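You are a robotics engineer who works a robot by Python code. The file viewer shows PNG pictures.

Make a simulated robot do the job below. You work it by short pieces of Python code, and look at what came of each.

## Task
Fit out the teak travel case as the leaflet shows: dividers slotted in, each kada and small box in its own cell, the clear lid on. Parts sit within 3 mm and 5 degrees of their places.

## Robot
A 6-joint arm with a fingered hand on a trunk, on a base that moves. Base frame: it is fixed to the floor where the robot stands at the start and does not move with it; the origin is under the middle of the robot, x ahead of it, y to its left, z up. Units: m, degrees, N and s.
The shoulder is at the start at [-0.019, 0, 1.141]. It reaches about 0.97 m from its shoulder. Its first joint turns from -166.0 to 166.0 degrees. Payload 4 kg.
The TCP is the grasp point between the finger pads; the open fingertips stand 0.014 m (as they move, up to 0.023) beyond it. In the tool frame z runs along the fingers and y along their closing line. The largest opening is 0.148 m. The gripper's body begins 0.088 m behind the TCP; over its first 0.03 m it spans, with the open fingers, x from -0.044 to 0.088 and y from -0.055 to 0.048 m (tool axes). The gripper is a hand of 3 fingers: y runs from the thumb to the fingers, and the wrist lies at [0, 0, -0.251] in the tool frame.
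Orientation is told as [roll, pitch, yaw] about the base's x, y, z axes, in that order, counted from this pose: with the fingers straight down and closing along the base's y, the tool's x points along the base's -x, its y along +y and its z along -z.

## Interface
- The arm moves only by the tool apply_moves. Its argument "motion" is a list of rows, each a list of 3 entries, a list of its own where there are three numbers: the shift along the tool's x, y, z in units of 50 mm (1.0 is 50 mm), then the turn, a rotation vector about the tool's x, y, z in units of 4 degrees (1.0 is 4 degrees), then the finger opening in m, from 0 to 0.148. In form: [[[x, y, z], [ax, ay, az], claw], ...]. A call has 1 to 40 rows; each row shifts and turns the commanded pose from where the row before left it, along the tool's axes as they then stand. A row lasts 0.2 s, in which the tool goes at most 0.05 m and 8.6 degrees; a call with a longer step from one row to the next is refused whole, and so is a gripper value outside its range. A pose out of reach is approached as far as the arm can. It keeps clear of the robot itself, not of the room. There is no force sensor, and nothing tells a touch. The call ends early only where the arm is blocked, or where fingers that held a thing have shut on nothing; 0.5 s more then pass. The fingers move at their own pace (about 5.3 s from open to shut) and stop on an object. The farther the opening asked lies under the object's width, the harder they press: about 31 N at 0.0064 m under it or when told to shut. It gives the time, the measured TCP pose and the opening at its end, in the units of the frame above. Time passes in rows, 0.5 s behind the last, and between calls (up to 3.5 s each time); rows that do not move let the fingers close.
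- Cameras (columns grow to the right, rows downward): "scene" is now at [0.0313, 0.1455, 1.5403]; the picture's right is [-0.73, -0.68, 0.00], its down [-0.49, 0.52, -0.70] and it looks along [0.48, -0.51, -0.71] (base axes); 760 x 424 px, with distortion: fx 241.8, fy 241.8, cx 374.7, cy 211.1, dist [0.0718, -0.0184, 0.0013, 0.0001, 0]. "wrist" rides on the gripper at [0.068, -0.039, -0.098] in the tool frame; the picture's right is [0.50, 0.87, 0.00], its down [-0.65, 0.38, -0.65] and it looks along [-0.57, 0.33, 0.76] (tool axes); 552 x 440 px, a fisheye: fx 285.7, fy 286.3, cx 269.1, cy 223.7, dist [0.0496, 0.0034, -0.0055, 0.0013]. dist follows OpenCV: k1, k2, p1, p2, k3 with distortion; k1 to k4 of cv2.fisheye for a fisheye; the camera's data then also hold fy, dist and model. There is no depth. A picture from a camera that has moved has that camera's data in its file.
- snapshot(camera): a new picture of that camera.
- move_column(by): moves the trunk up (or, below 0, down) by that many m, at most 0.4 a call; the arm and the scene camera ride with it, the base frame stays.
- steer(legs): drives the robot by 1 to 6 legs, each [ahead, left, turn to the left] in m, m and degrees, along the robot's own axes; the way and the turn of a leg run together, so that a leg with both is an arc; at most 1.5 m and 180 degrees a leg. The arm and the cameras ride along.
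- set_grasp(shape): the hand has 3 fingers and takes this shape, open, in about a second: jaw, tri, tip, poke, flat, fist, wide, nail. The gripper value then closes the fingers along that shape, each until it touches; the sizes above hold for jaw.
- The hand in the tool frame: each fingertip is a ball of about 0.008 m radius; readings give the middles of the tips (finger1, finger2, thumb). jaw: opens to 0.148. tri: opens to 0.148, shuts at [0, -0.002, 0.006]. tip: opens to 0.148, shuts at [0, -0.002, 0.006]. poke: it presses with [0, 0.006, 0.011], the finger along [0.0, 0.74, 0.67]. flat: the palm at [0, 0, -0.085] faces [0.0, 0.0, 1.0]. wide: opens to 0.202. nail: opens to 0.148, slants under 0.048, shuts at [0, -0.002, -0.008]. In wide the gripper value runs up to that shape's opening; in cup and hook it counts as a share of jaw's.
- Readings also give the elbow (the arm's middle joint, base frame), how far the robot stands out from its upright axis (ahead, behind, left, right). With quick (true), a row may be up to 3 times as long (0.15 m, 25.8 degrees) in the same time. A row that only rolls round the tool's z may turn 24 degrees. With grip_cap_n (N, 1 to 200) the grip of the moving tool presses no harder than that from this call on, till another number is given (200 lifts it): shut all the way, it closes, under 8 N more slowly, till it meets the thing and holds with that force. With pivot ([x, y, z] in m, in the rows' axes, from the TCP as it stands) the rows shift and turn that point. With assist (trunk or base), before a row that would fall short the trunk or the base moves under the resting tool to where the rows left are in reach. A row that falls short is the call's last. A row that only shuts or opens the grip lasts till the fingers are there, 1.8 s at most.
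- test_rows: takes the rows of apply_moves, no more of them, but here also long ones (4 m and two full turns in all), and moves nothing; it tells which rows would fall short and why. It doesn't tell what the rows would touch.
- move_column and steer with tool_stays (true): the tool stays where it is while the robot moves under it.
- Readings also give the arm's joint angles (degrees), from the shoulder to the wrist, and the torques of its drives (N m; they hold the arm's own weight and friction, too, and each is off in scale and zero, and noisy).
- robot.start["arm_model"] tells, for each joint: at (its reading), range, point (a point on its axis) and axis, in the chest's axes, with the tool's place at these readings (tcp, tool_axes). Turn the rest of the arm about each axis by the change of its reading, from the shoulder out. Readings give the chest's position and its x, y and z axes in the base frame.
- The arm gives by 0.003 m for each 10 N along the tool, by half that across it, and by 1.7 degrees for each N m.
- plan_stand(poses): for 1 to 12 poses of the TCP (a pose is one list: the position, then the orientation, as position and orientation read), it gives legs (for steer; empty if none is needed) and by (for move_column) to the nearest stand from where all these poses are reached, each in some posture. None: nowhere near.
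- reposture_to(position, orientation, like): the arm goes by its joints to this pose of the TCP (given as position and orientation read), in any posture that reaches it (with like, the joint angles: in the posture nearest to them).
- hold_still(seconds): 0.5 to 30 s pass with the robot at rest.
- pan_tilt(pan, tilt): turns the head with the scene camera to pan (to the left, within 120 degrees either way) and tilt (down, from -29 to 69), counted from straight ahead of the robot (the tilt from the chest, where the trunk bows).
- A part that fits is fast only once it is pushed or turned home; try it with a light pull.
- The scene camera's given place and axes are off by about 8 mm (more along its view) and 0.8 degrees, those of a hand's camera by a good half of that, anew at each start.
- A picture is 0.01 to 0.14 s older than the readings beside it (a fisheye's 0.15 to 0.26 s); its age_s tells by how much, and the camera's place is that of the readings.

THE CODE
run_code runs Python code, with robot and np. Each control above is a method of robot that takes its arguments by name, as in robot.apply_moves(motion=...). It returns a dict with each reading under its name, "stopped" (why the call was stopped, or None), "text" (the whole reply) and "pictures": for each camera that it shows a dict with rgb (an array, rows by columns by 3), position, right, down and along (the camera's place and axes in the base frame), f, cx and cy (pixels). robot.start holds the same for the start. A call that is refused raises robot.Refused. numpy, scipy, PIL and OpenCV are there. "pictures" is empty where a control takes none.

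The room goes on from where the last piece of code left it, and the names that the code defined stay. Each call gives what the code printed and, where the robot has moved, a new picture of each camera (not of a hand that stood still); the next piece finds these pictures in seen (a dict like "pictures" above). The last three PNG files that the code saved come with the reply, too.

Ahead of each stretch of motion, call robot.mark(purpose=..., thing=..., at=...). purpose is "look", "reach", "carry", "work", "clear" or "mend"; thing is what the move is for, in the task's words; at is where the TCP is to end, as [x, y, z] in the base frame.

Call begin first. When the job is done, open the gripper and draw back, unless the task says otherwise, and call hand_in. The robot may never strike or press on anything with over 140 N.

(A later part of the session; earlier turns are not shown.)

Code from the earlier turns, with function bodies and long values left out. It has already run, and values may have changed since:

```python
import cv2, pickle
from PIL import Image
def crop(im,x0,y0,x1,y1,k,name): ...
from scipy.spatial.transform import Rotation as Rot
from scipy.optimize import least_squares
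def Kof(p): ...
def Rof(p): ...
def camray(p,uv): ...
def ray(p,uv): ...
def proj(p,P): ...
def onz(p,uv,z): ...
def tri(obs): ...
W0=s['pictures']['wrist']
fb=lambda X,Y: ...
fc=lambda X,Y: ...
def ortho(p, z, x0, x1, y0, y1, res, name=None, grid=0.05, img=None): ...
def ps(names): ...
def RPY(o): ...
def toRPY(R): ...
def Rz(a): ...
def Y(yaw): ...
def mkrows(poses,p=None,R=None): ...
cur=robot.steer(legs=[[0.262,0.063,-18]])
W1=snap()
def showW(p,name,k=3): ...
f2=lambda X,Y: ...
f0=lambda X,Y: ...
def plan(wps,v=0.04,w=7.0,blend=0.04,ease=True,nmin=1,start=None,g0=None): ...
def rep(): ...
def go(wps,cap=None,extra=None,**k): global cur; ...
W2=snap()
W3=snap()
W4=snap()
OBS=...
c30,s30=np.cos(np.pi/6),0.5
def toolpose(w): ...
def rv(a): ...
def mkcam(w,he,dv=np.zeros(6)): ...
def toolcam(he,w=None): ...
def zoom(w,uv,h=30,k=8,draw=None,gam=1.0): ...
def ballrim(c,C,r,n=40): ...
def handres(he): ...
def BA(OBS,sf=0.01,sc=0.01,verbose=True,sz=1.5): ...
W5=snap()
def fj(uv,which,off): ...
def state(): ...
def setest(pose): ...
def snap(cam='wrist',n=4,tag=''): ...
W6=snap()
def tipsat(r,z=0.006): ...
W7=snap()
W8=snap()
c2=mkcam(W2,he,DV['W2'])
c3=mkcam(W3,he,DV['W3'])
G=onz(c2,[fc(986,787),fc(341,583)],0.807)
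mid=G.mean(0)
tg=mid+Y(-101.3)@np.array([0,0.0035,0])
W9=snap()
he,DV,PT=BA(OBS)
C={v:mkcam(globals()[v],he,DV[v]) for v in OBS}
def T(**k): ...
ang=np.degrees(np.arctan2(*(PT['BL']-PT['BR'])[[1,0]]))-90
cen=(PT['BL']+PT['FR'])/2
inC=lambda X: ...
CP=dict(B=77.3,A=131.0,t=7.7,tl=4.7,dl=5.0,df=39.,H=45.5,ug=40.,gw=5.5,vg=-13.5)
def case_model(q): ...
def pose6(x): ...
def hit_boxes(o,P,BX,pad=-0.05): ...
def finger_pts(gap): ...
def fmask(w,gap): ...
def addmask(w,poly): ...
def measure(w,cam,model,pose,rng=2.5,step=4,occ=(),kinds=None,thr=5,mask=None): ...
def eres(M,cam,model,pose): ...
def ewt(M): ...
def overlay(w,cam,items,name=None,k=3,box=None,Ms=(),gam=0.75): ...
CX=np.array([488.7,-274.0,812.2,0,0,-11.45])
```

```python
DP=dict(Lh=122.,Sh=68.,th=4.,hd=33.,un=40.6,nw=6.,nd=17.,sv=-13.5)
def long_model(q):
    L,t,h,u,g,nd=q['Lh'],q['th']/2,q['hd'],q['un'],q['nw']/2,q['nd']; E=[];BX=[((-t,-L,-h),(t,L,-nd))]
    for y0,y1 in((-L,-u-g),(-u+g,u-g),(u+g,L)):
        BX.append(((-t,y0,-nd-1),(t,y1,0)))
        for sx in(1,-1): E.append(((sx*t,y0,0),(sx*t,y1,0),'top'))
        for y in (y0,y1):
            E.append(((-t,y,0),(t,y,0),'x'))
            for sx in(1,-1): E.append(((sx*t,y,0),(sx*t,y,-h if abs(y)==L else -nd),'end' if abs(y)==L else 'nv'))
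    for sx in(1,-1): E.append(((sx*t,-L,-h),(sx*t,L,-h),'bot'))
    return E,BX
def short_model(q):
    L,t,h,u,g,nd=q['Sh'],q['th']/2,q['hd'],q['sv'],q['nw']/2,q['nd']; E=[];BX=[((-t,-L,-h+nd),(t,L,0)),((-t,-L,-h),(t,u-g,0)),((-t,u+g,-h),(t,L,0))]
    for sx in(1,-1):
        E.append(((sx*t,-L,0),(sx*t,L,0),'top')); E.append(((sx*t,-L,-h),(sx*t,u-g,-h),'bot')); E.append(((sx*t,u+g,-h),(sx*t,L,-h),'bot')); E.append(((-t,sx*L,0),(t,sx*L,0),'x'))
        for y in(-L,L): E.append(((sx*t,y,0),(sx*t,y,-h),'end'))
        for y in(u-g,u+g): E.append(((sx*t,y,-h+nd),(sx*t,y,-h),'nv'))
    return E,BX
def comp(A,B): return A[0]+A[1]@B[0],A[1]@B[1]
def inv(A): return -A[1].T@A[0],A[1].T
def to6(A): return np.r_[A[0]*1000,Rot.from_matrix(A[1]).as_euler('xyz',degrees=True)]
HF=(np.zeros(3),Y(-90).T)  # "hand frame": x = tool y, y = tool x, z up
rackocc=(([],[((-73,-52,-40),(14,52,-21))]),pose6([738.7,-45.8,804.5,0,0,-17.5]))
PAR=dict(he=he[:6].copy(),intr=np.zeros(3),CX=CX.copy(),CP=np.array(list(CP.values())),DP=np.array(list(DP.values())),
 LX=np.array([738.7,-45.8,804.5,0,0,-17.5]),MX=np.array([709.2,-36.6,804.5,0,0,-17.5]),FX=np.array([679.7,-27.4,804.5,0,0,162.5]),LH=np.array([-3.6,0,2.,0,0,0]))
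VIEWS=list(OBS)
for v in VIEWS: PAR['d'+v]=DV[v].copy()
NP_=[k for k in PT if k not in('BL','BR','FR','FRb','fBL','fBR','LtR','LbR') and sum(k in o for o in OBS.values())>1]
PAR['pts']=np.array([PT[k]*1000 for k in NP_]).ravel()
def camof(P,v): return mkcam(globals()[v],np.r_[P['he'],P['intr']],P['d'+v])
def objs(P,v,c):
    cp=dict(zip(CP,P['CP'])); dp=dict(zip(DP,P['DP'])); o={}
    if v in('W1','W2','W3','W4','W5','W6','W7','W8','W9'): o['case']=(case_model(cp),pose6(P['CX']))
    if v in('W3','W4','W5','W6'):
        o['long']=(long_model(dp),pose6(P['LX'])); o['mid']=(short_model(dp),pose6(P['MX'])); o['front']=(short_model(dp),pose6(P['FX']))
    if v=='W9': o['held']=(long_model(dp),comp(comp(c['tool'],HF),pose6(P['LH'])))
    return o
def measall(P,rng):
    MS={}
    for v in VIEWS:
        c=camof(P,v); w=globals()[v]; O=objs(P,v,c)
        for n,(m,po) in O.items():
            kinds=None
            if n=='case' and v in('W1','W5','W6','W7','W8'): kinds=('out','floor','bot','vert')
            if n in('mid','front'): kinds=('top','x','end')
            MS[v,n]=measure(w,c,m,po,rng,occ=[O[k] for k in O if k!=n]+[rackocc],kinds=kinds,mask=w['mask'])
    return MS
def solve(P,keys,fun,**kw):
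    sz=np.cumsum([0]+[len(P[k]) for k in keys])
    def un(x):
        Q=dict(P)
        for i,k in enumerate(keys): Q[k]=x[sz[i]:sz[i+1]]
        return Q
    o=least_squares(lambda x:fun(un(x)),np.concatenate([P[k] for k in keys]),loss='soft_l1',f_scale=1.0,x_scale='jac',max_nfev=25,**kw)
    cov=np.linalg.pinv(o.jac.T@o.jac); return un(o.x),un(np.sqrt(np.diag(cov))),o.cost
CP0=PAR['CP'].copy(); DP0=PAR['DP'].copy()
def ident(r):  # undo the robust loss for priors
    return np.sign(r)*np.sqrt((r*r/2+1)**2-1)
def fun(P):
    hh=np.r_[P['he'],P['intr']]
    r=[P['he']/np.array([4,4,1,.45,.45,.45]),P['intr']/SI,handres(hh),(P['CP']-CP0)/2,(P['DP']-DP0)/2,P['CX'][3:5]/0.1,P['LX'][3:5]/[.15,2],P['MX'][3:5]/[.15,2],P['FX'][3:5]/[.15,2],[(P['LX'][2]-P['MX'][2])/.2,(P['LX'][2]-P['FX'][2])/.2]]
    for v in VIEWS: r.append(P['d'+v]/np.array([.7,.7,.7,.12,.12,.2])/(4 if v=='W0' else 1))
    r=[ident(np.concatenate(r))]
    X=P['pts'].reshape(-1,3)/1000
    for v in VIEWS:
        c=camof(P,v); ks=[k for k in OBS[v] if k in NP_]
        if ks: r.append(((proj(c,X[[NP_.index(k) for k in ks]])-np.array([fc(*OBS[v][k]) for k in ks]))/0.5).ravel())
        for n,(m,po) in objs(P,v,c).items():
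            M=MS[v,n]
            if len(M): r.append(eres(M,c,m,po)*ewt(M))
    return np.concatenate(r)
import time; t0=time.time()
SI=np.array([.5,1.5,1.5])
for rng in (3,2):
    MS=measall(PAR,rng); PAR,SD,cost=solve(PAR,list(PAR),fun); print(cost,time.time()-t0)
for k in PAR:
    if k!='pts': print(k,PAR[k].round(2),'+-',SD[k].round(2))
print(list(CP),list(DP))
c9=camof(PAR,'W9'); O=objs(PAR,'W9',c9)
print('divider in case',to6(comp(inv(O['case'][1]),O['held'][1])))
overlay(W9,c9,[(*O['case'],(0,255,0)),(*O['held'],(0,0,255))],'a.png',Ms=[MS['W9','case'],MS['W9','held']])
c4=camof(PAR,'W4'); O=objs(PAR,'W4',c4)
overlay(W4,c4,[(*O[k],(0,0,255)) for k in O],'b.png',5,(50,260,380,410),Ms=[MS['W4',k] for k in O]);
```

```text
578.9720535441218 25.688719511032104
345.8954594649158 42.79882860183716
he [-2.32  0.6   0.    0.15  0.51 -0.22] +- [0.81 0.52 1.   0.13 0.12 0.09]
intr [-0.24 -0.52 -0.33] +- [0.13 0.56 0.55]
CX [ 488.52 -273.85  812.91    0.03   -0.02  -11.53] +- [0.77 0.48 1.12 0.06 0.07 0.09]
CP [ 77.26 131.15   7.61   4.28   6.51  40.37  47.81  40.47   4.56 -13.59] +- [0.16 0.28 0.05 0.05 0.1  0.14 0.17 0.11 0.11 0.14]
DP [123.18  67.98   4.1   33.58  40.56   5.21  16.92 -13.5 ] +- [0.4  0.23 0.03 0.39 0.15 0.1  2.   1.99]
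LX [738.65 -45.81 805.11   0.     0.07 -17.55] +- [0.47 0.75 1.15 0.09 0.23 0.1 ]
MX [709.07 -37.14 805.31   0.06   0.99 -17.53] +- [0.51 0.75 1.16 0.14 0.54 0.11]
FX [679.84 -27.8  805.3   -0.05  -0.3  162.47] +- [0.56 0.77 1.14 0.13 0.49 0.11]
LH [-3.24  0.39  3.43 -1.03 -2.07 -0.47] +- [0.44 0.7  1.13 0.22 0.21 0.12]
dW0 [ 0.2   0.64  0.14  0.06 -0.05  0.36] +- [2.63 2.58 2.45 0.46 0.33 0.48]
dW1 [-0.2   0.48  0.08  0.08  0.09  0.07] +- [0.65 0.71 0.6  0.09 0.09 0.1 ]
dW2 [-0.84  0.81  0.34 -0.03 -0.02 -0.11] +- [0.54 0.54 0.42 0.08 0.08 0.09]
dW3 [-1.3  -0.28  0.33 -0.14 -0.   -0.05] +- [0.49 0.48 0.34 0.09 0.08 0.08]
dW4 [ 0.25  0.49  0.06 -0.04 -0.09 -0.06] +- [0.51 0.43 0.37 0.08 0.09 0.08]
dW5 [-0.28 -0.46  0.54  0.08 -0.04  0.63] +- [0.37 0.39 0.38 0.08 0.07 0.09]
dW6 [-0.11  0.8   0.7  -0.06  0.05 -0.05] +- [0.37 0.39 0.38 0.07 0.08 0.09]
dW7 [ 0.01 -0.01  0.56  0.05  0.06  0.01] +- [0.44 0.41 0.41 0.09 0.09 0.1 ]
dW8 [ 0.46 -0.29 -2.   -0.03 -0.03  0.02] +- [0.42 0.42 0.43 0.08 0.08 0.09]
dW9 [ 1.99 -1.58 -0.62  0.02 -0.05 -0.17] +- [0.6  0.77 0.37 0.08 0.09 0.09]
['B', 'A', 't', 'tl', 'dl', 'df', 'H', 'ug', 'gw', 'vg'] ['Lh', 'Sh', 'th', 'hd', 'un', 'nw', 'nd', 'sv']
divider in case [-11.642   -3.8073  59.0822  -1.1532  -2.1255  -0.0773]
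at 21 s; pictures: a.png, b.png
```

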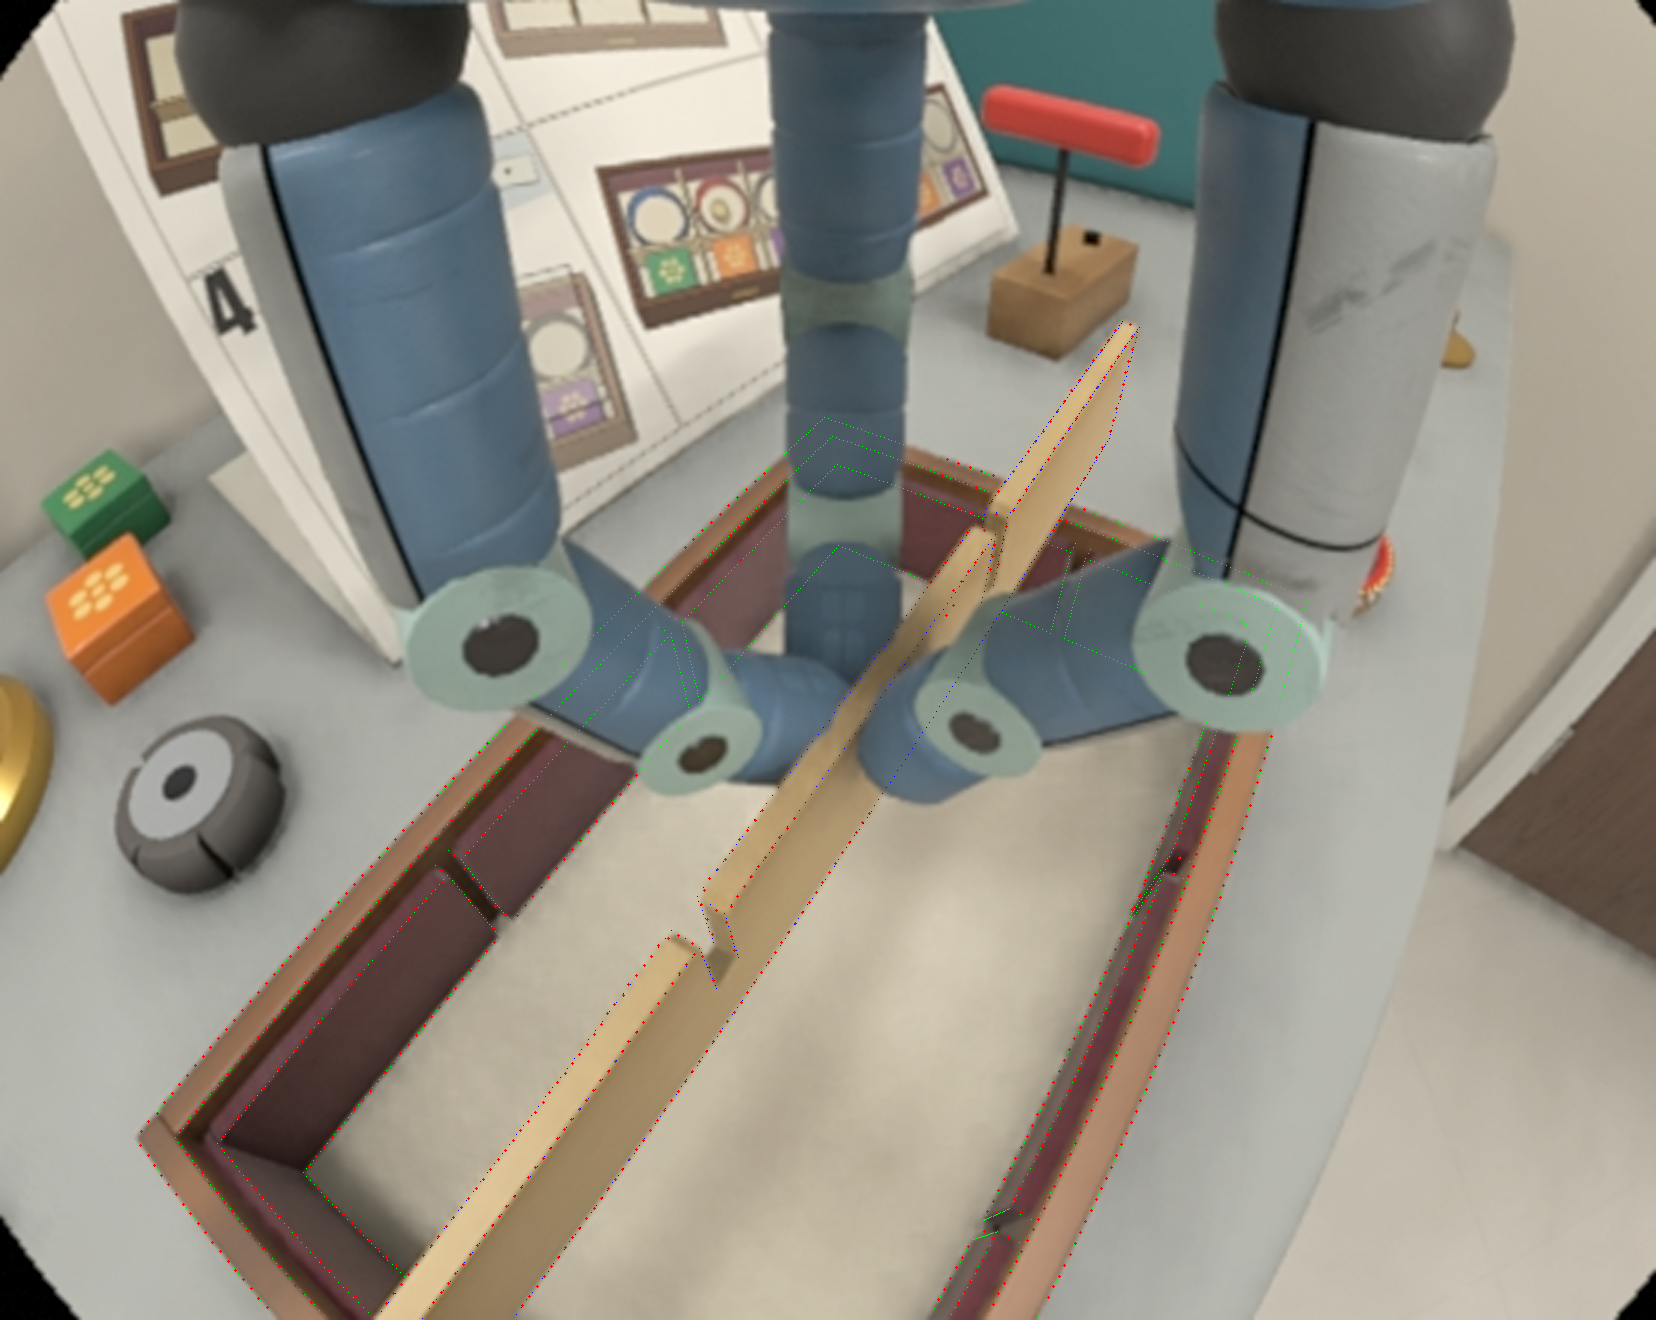

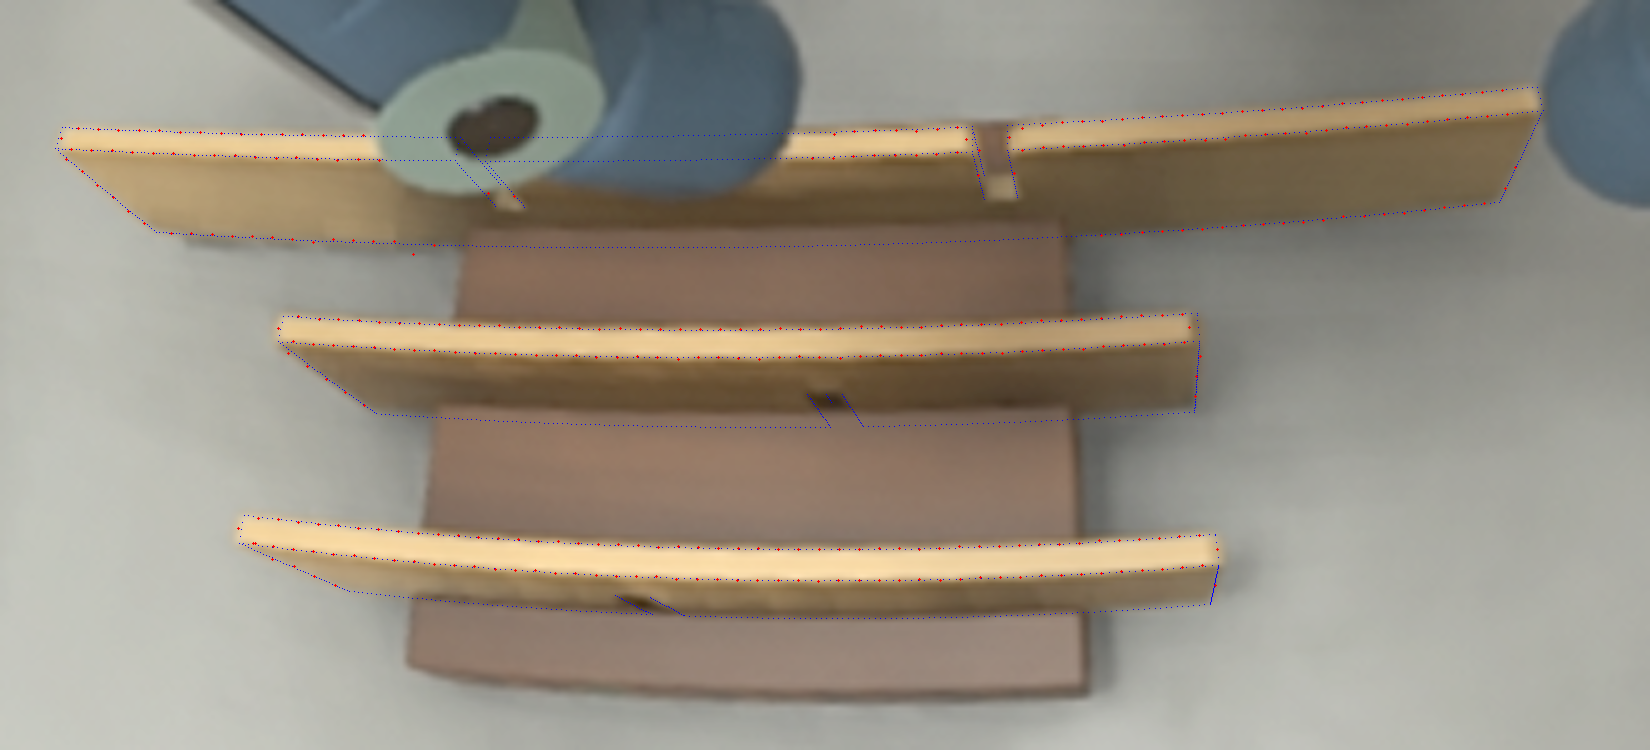

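```python
fun0=fun
def fun(P):
    cp=dict(zip(CP,P['CP'])); dp=dict(zip(DP,P['DP']))
    return np.r_[fun0(P),ident(np.array([(dp['un']-cp['ug'])/.05,((cp['A']-dp['Lh'])-(cp['B']-dp['Sh']))/.15,(cp['A']-dp['Lh']-8.7)/.3]))]
MS=measall(PAR,2); PAR,SD,cost=solve(PAR,list(PAR),fun); print(cost)
for k in ('he','intr','CX','CP','DP','LX','MX','FX','LH'): print(k,PAR[k].round(2))
he=np.r_[PAR['he'],PAR['intr']]; cp=dict(zip(CP,PAR['CP'])); dp=dict(zip(DP,PAR['DP'])); dp['sv']=cp['vg']
CASE=(case_model(cp),pose6(PAR['CX'])); LONG=long_model(dp); SHORT=short_model(dp)
c9=camof(PAR,'W9'); O=objs(PAR,'W9',c9); print('divider in case',to6(comp(inv(O['case'][1]),O['held'][1])))
def fitview(w,held=None,H0=None,static=None,rngs=(4,2.5,2),d0=None,show='a.png',occ=(),Hs=(3,3,3,3,3,3),gap=None):
    static=[CASE] if static is None else static
    if 'mask' not in w: w['mask']=fmask(w,cur['finger_gap'] if gap is None else gap)
    P=dict(d=np.zeros(6) if d0 is None else np.array(d0,float))
    if held: P['H']=np.array(H0,float)
    def ob(P,c): return list(static)+([(held,comp(comp(c['tool'],HF),pose6(P['H'])))] if held else [])
    for rng in rngs:
        c=mkcam(w,he,P['d']); O=ob(P,c)
        Ms=[measure(w,c,m,po,rng,step=3,occ=O[:i]+O[i+1:]+list(occ)) for i,(m,po) in enumerate(O)]
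        def f(P):
            c=mkcam(w,he,P['d']); r=[P['d']/np.array([3,3,1.2,.15,.15,.5])]
            if held: r.append((P['H']-H0)/np.array(Hs))
            r=[ident(np.concatenate(r))]
            for M,(m,po) in zip(Ms,ob(P,c)):
                if len(M): r.append(eres(M,c,m,po)*ewt(M))
            return np.concatenate(r)
        P,S,cost=solve(P,list(P),f)
    c=mkcam(w,he,P['d']); O=ob(P,c); w['c']=c; w['P']=P
    print('d',P['d'].round(2),'+-',S['d'].round(2),'n',[len(M) for M in Ms],'mad',[round(float(np.median(np.abs(eres(M,c,m,po)))),2) for M,(m,po) in zip(Ms,O) if len(M)])
    if held:
        print('H',P['H'].round(2),'+-',S['H'].round(2)); w['rel']=comp(inv(CASE[1]),O[-1][1]); print('held in case',to6(w['rel']).round(2))
    if show: overlay(w,c,[(m,po,(0,255,0) if i<len(static) else (0,0,255)) for i,(m,po) in enumerate(O)],show,Ms=Ms)
    return c,P
def tool_for(rel6,H): return comp(comp(comp(CASE[1],pose6(rel6)),inv(pose6(H))),inv(HF))
def ends(w,L): 
    p,R=w['rel']; print('bottom ends',[(p*1000+R@np.array([0,y,-dp['hd']])).round(2) for y in(L,-L)])
setest(c9['tool']); H=PAR['LH'].copy()
p,R=tool_for([cp['vg'],0,dp['hd']+4,0,0,0],H); print(p,toRPY(R))
go([(p,R,0)],v=0.008)
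W10=snap(n=6); c,P=fitview(W10,LONG,H,d0=PAR['dW9']*.5); ends(W10,dp['Lh'])
```

```text
353.9988395904023
he [-2.31  0.59  0.01  0.15  0.48 -0.2 ]
intr [-0.2  -0.71 -0.35]
CX [ 488.66 -273.72  812.87    0.05   -0.04  -11.54]
CP [ 77.27 131.26   7.61   4.27   6.52  40.41  47.73  40.51   4.57 -13.61]
DP [122.46  68.03   4.09  33.49  40.51   5.21  17.11 -13.5 ]
LX [738.59 -45.83 805.31  -0.01   0.06 -17.58]
MX [709.04 -37.2  805.51   0.06   0.97 -17.57]
FX [679.95 -27.69 805.46  -0.05  -0.18 162.44]
LH [-3.18  0.39  3.34 -1.21 -2.03 -0.53]
divider in case [-11.5957  -3.6909  59.1333  -1.3505  -2.0422  -0.117 ]
[ 0.4782 -0.2719  0.8469] [  -1.9778    1.2814 -101.0039]
5 rows stopped: None | t 22.0 pos [0.4765, -0.2722, 0.8473] ori [-1.9, 1.0, -101.0] gap 0.0032 
 tips [[0.0055, 0.0037, 0.006], [-0.0047, 0.0037, 0.0042], [0.0006, -0.01, 0.0063]] 
 j [34.1, 31.0, 0.0, 127.3, 10.1, 18.5, -50.6] tq [1.0, -13.69, -1.42, -3.52, 0.0, -0.05, 0.26] chest [0.2187, 0.0367, 1.1443]
d [-0.31  0.18  0.47  0.01  0.07 -0.  ] +- [0.09 0.09 0.08 0.04 0.07 0.03] n [729, 310] mad [0.11, 0.11]
H [-3.2   0.38  3.38 -1.2  -2.06 -0.53] +- [0.12 0.12 0.33 0.18 0.13 0.06]
held in case [-15.56  -0.77  38.14  -0.26  -0.03   0.03]
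bottom ends [array([-15.59, 121.53,   4.09]), array([ -15.48, -123.38,    5.2 ])]
at 22 s; pictures: scene, wrist, a.png
```

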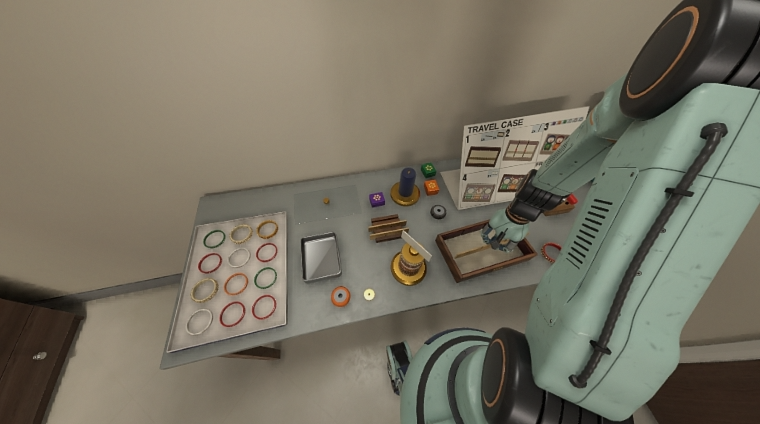

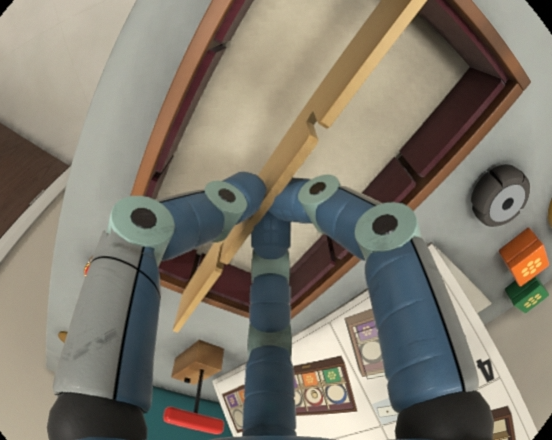

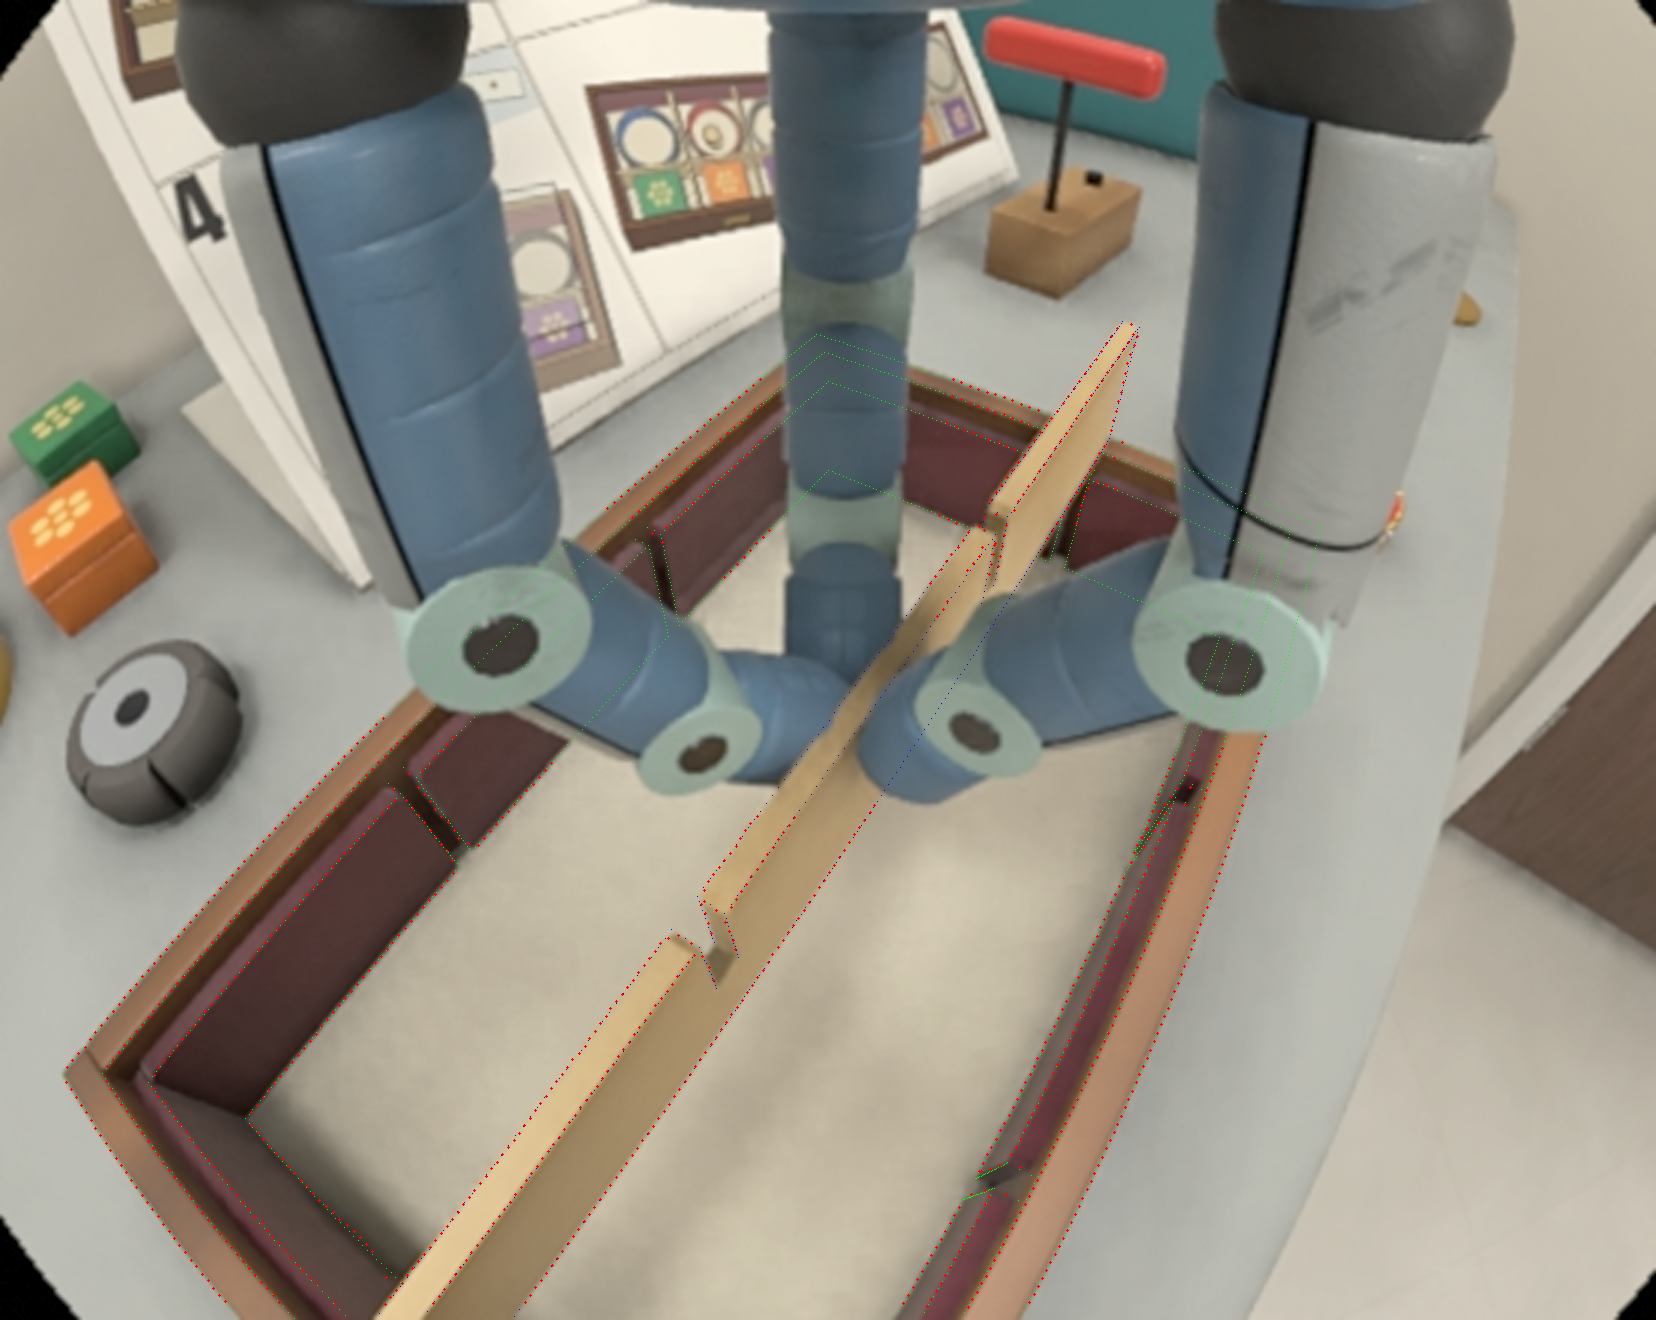

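```python
for i in range(4):
    w=snap(n=1); print(w['age_s'],w['position']); c,P=fitview(w,LONG,H,show=None,rngs=(2.5,2))
w=dict(seen['wrist']); w['tcp']=W10['tcp']; print(w['age_s'],w['position']); fitview(w,LONG,H,show=None,rngs=(2.5,2))
w=dict(cur['pictures']['wrist']) if cur['pictures'] else None
if w: w['tcp']=W10['tcp']; print(w['age_s'],w['position']); fitview(w,LONG,H,show=None,rngs=(2.5,2))
```

```text
0.231 [ 0.4539 -0.2012  0.9472]
d [-0.32  0.2   0.46  0.    0.06 -0.01] +- [0.09 0.09 0.08 0.04 0.07 0.03] n [730, 310] mad [0.11, 0.12]
H [-3.2   0.37  3.38 -1.2  -2.07 -0.53] +- [0.12 0.12 0.33 0.18 0.13 0.06]
held in case [-15.57  -0.77  38.13  -0.26  -0.05   0.02]
0.231 [ 0.4539 -0.2012  0.9472]
d [-0.31  0.18  0.47  0.01  0.07 -0.  ] +- [0.09 0.09 0.08 0.04 0.07 0.03] n [729, 309] mad [0.11, 0.11]
H [-3.2   0.38  3.38 -1.21 -2.06 -0.53] +- [0.12 0.12 0.33 0.18 0.13 0.06]
held in case [-15.56  -0.77  38.14  -0.27  -0.04   0.02]
0.231 [ 0.4539 -0.2012  0.9472]
d [-0.32  0.18  0.47  0.01  0.07 -0.  ] +- [0.09 0.09 0.08 0.04 0.07 0.03] n [730, 310] mad [0.11, 0.11]
H [-3.21  0.38  3.39 -1.17 -2.07 -0.52] +- [0.13 0.12 0.33 0.18 0.13 0.06]
held in case [-15.57  -0.78  38.15  -0.23  -0.05   0.03]
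0.231 [ 0.4539 -0.2012  0.9472]
d [-0.32  0.19  0.46  0.01  0.07 -0.  ] +- [0.08 0.09 0.08 0.04 0.07 0.03] n [730, 310] mad [0.11, 0.12]
H [-3.2   0.37  3.39 -1.19 -2.07 -0.53] +- [0.12 0.12 0.33 0.18 0.13 0.06]
held in case [-15.57  -0.77  38.14  -0.25  -0.05   0.03]
0.231 [ 0.4539 -0.2012  0.9472]
d [-0.3   0.21  0.47  0.    0.08 -0.01] +- [0.09 0.09 0.08 0.04 0.07 0.03] n [731, 309] mad [0.11, 0.11]
H [-3.2   0.37  3.38 -1.18 -2.07 -0.53] +- [0.12 0.12 0.33 0.18 0.13 0.06]
held in case [-15.56  -0.75  38.14  -0.25  -0.04   0.02]
at 22 s; pictures: none, as the robot has not moved
```

```python
cur=robot.hold_still(seconds=0.5); rep()
W11=snap(n=2); c,P=fitview(W11,LONG,H,show=None); ends(W11,dp['Lh'])
```

```text
stopped: None | t 22.5 pos [0.4765, -0.2721, 0.8473] ori [-1.9, 1.0, -101.0] gap 0.0032 
 tips [[0.0055, 0.0037, 0.006], [-0.0047, 0.0037, 0.0042], [0.0006, -0.01, 0.0063]] 
 j [34.1, 31.0, 0.0, 127.4, 10.1, 18.5, -50.6] tq [1.29, -14.18, -0.61, -3.79, -0.12, 0.24, 0.15] chest [0.2188, 0.0367, 1.1443]
d [-0.24  0.29 -0.09 -0.01  0.05 -0.01] +- [0.08 0.09 0.08 0.04 0.07 0.03] n [728, 310] mad [0.11, 0.11]
H [-3.22  0.38  3.42 -1.18 -2.08 -0.52] +- [0.12 0.12 0.33 0.18 0.13 0.06]
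held in case [-15.54  -0.56  37.62  -0.26  -0.09   0.03]
bottom ends [array([-15.54, 121.75,   3.58]), array([ -15.44, -123.16,    4.67])]
at 23 s; pictures: scene, wrist
```

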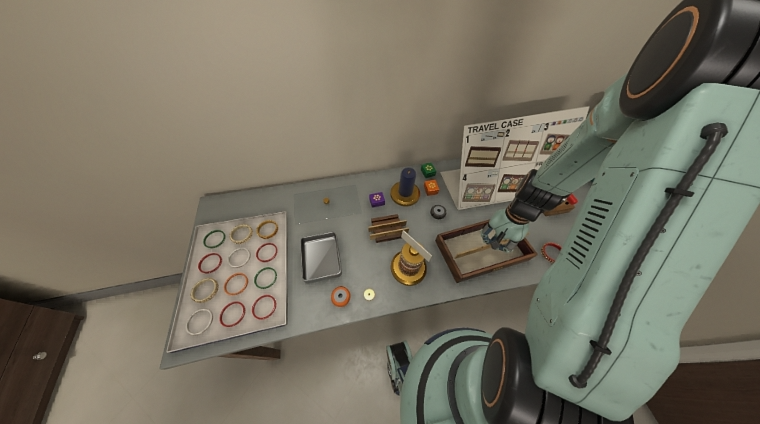

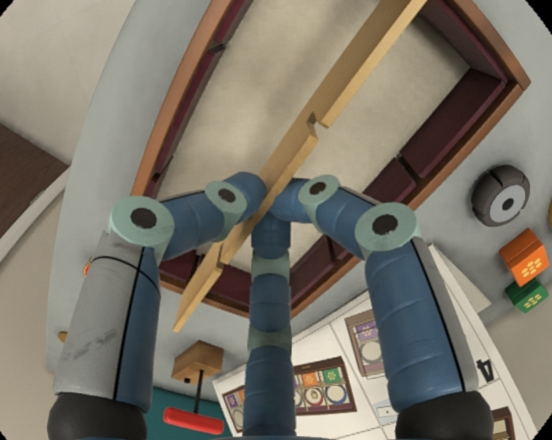

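```python
setest(c['tool']); H=P['H'].copy()
def wp(rel,H,g=0): p,R=tool_for(rel,H); return (p,R,g)
go([wp([cp['vg'],0,dp['hd']+2,0,0,0],H),wp([cp['vg'],0,dp['hd']-4,0,0,0],H)],v=0.003,ease=False,blend=0,extra=[0])
W12=snap(n=2); c,P=fitview(W12,LONG,H); ends(W12,dp['Lh'])
```

```text
4 rows stopped: None | t 23.4 pos [0.4791, -0.2724, 0.8388] ori [-2.1, 1.3, -100.9] gap 0.0032 
 tips [[0.0055, 0.0037, 0.006], [-0.0047, 0.0037, 0.0042], [0.0006, -0.01, 0.0063]] 
 j [33.9, 32.5, 0.0, 126.5, 10.7, 18.2, -51.1] tq [1.52, -13.8, -0.4, -2.96, -0.05, 0.05, 0.24] chest [0.2188, 0.0367, 1.1443]
d [-0.97  0.51  1.68  0.12  0.09 -0.05] +- [0.08 0.08 0.07 0.04 0.07 0.03] n [752, 309] mad [0.12, 0.11]
H [-3.18  0.37  3.32 -1.23 -2.05 -0.55] +- [0.12 0.12 0.33 0.18 0.13 0.06]
held in case [-13.73  -0.21  30.93   0.11   0.18   0.02]
bottom ends [array([-13.87, 122.31,  -2.32]), array([ -13.8 , -122.6 ,   -2.81])]
at 23 s; pictures: scene, wrist, a.png
```

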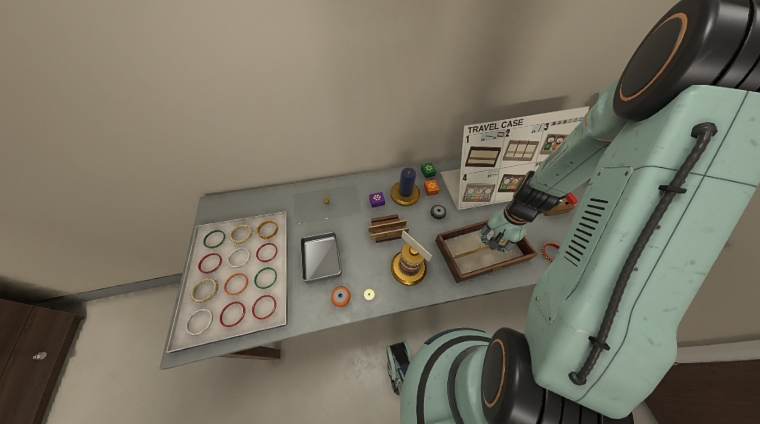

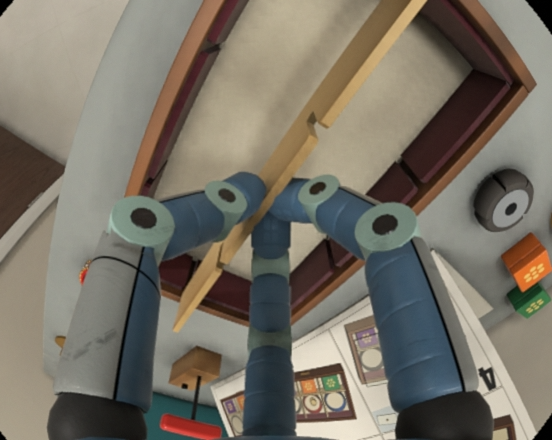

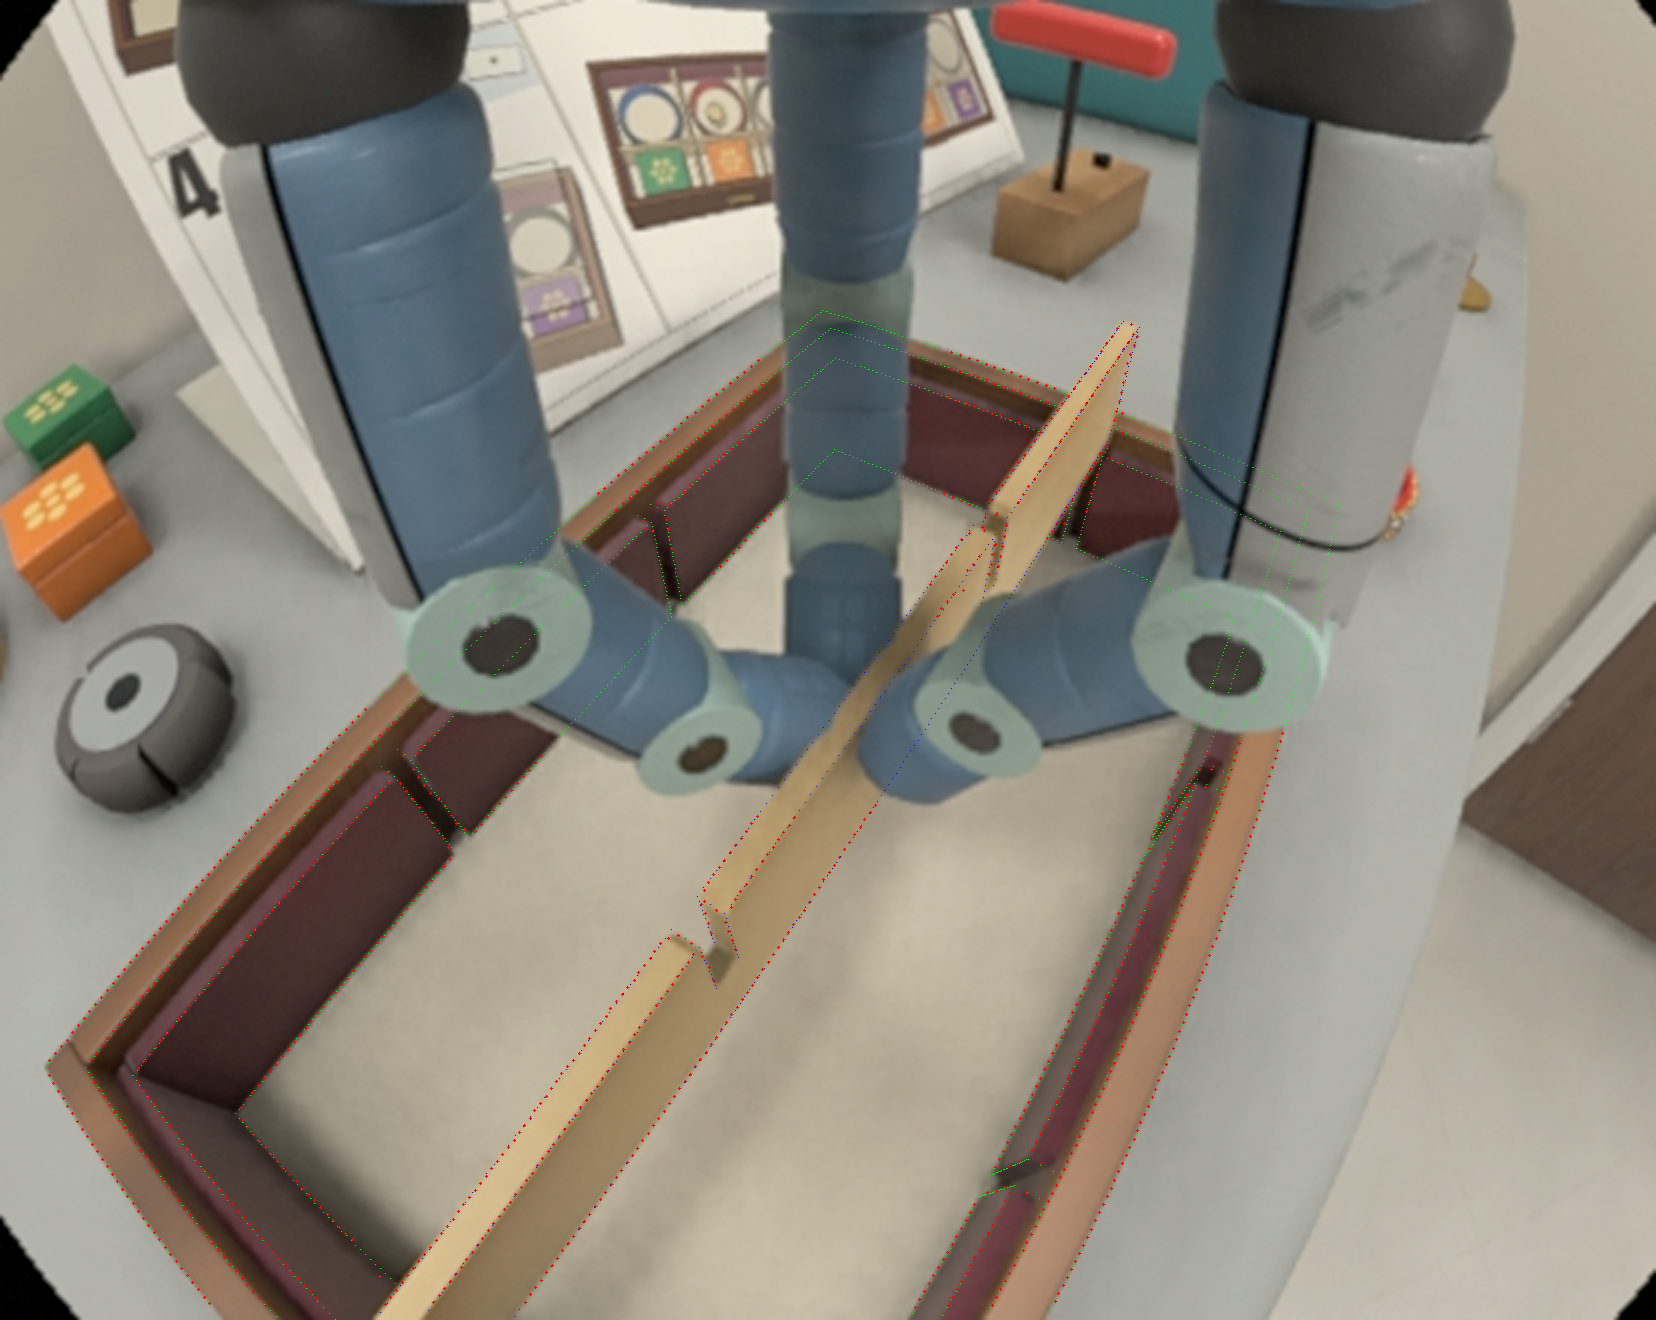

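```python
def nudge(d,drot=(0,0,0),g=None,v=0.003,about=None,**k):
    """shift (mm) and turn (deg) in the case's axes"""
    p,R=state(); Rc=CASE[1][1]; Q=Rc@Rot.from_euler('xyz',drot,degrees=True).as_matrix()@Rc.T
    a=p if about is None else about
    return go([(a+Q@(p-a)+Rc@np.array(d)/1000,Q@R,g)],v=v,**k)
nudge([0.2,0.15,-7],v=0.002)
W13=snap(n=2); c,P=fitview(W13,LONG,H); ends(W13,dp['Lh'])
```

```text
6 rows stopped: None | t 24.8 pos [0.4792, -0.2721, 0.832] ori [-2.1, 1.3, -101.0] gap 0.0032 
 tips [[0.0055, 0.0037, 0.006], [-0.0047, 0.0037, 0.0042], [0.0006, -0.01, 0.0063]] 
 j [33.7, 33.6, 0.0, 126.3, 11.3, 17.4, -51.5] tq [2.32, -14.2, -1.3, -3.45, -0.04, 0.09, 0.21] chest [0.2188, 0.0367, 1.1443]
d [ 0.22  1.    0.92  0.05  0.05 -0.03] +- [0.07 0.08 0.07 0.04 0.07 0.03] n [784, 308] mad [0.12, 0.12]
H [-3.24  0.28  3.45 -1.16 -2.01 -0.52] +- [0.13 0.12 0.34 0.19 0.14 0.06]
held in case [-13.02   0.14  23.05   0.12   0.18   0.  ]
bottom ends [array([-13.12, 122.66, -10.2 ]), array([ -13.12, -122.25,  -10.69])]
at 25 s; pictures: scene, wrist, a.png
```

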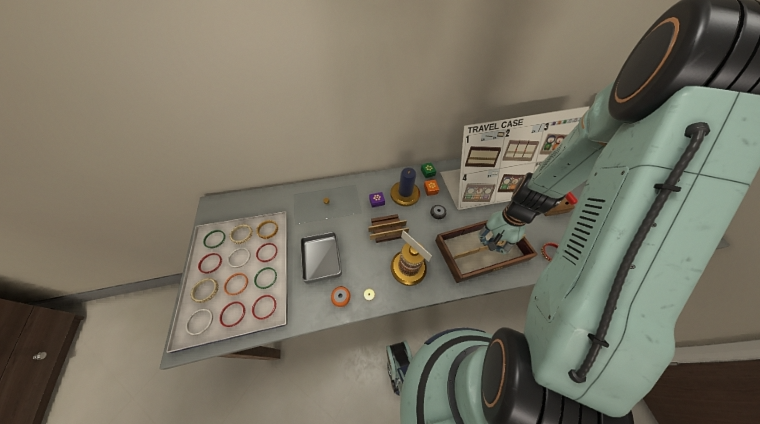

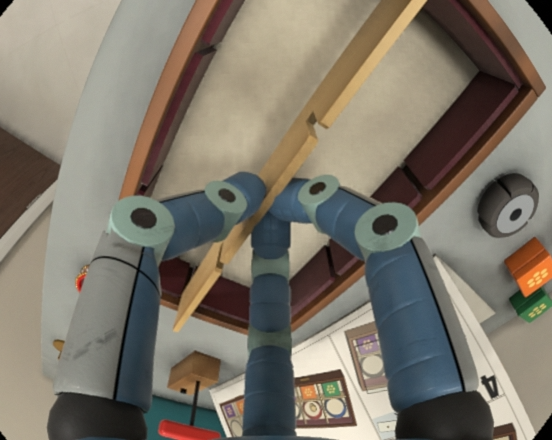

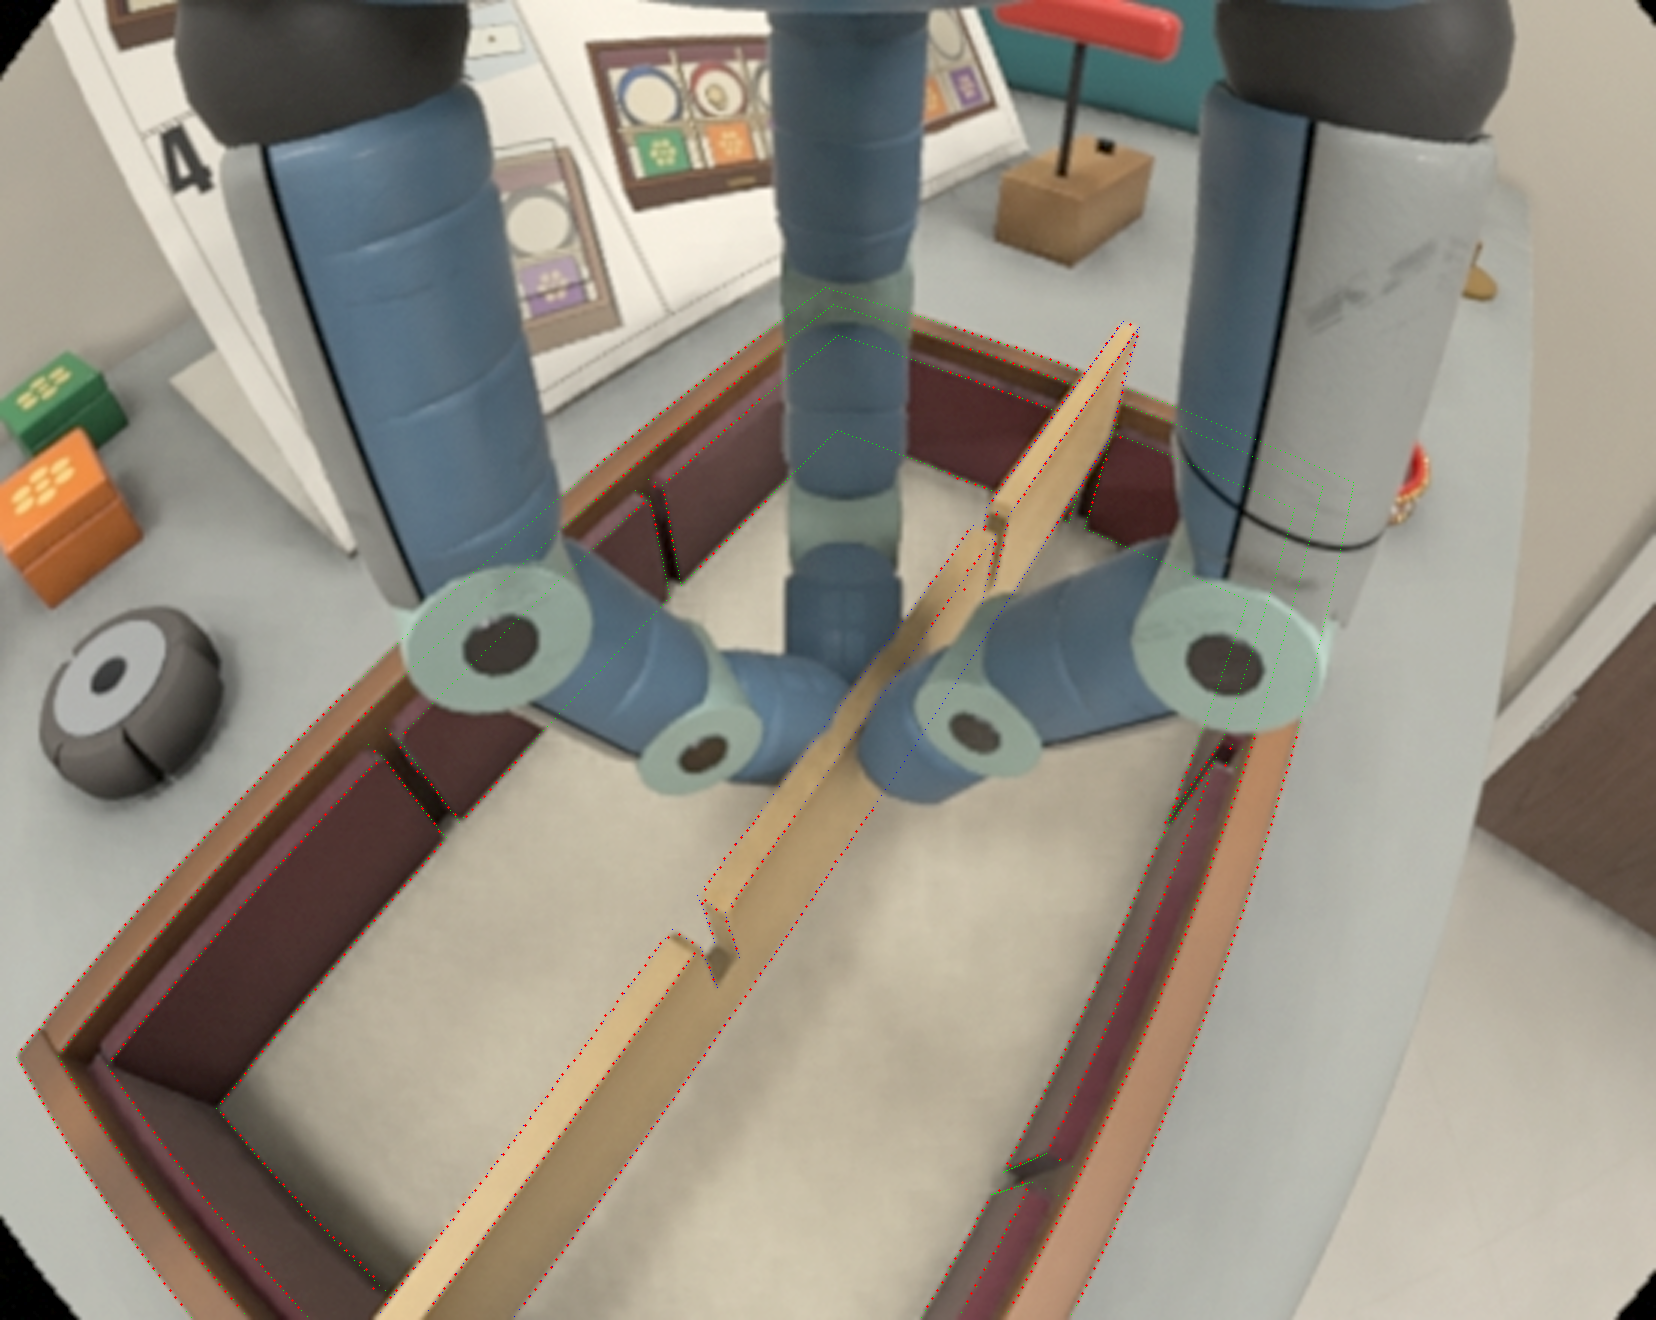

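```python
robot.mark(purpose='work',thing='long divider',at=[0.479,-0.272,0.8015])
nudge([-0.4,-0.1,-30.6],v=0.005)
W14=snap(n=2); c,P=fitview(W14,LONG,H); ends(W14,dp['Lh'])
```

```text
9 rows stopped: None | t 26.9 pos [0.4787, -0.2733, 0.8011] ori [-2.1, 1.3, -100.9] gap 0.0032 
 tips [[0.005, 0.0037, 0.0046], [-0.0047, 0.0037, 0.0042], [0.0006, -0.01, 0.0063]] 
 j [33.5, 38.4, 0.0, 125.3, 14.1, 13.7, -54.2] tq [1.95, -14.61, -1.62, -3.46, -0.2, 0.08, 0.3] chest [0.2188, 0.0367, 1.1443]
d [-0.38  0.79  0.77  0.01  0.03 -0.09] +- [0.04 0.06 0.06 0.03 0.07 0.03] n [741, 221] mad [0.16, 0.1]
H [-2.84  0.02  2.69 -1.95 -1.39 -1.16] +- [0.21 0.23 0.55 0.61 0.89 0.2 ]
held in case [-13.2   -0.31  -7.65  -0.71   0.79  -0.61]
bottom ends [array([-12.39, 121.72, -42.65]), array([ -14.94, -123.16,  -39.63])]
at 27 s; pictures: scene, wrist, a.png
```

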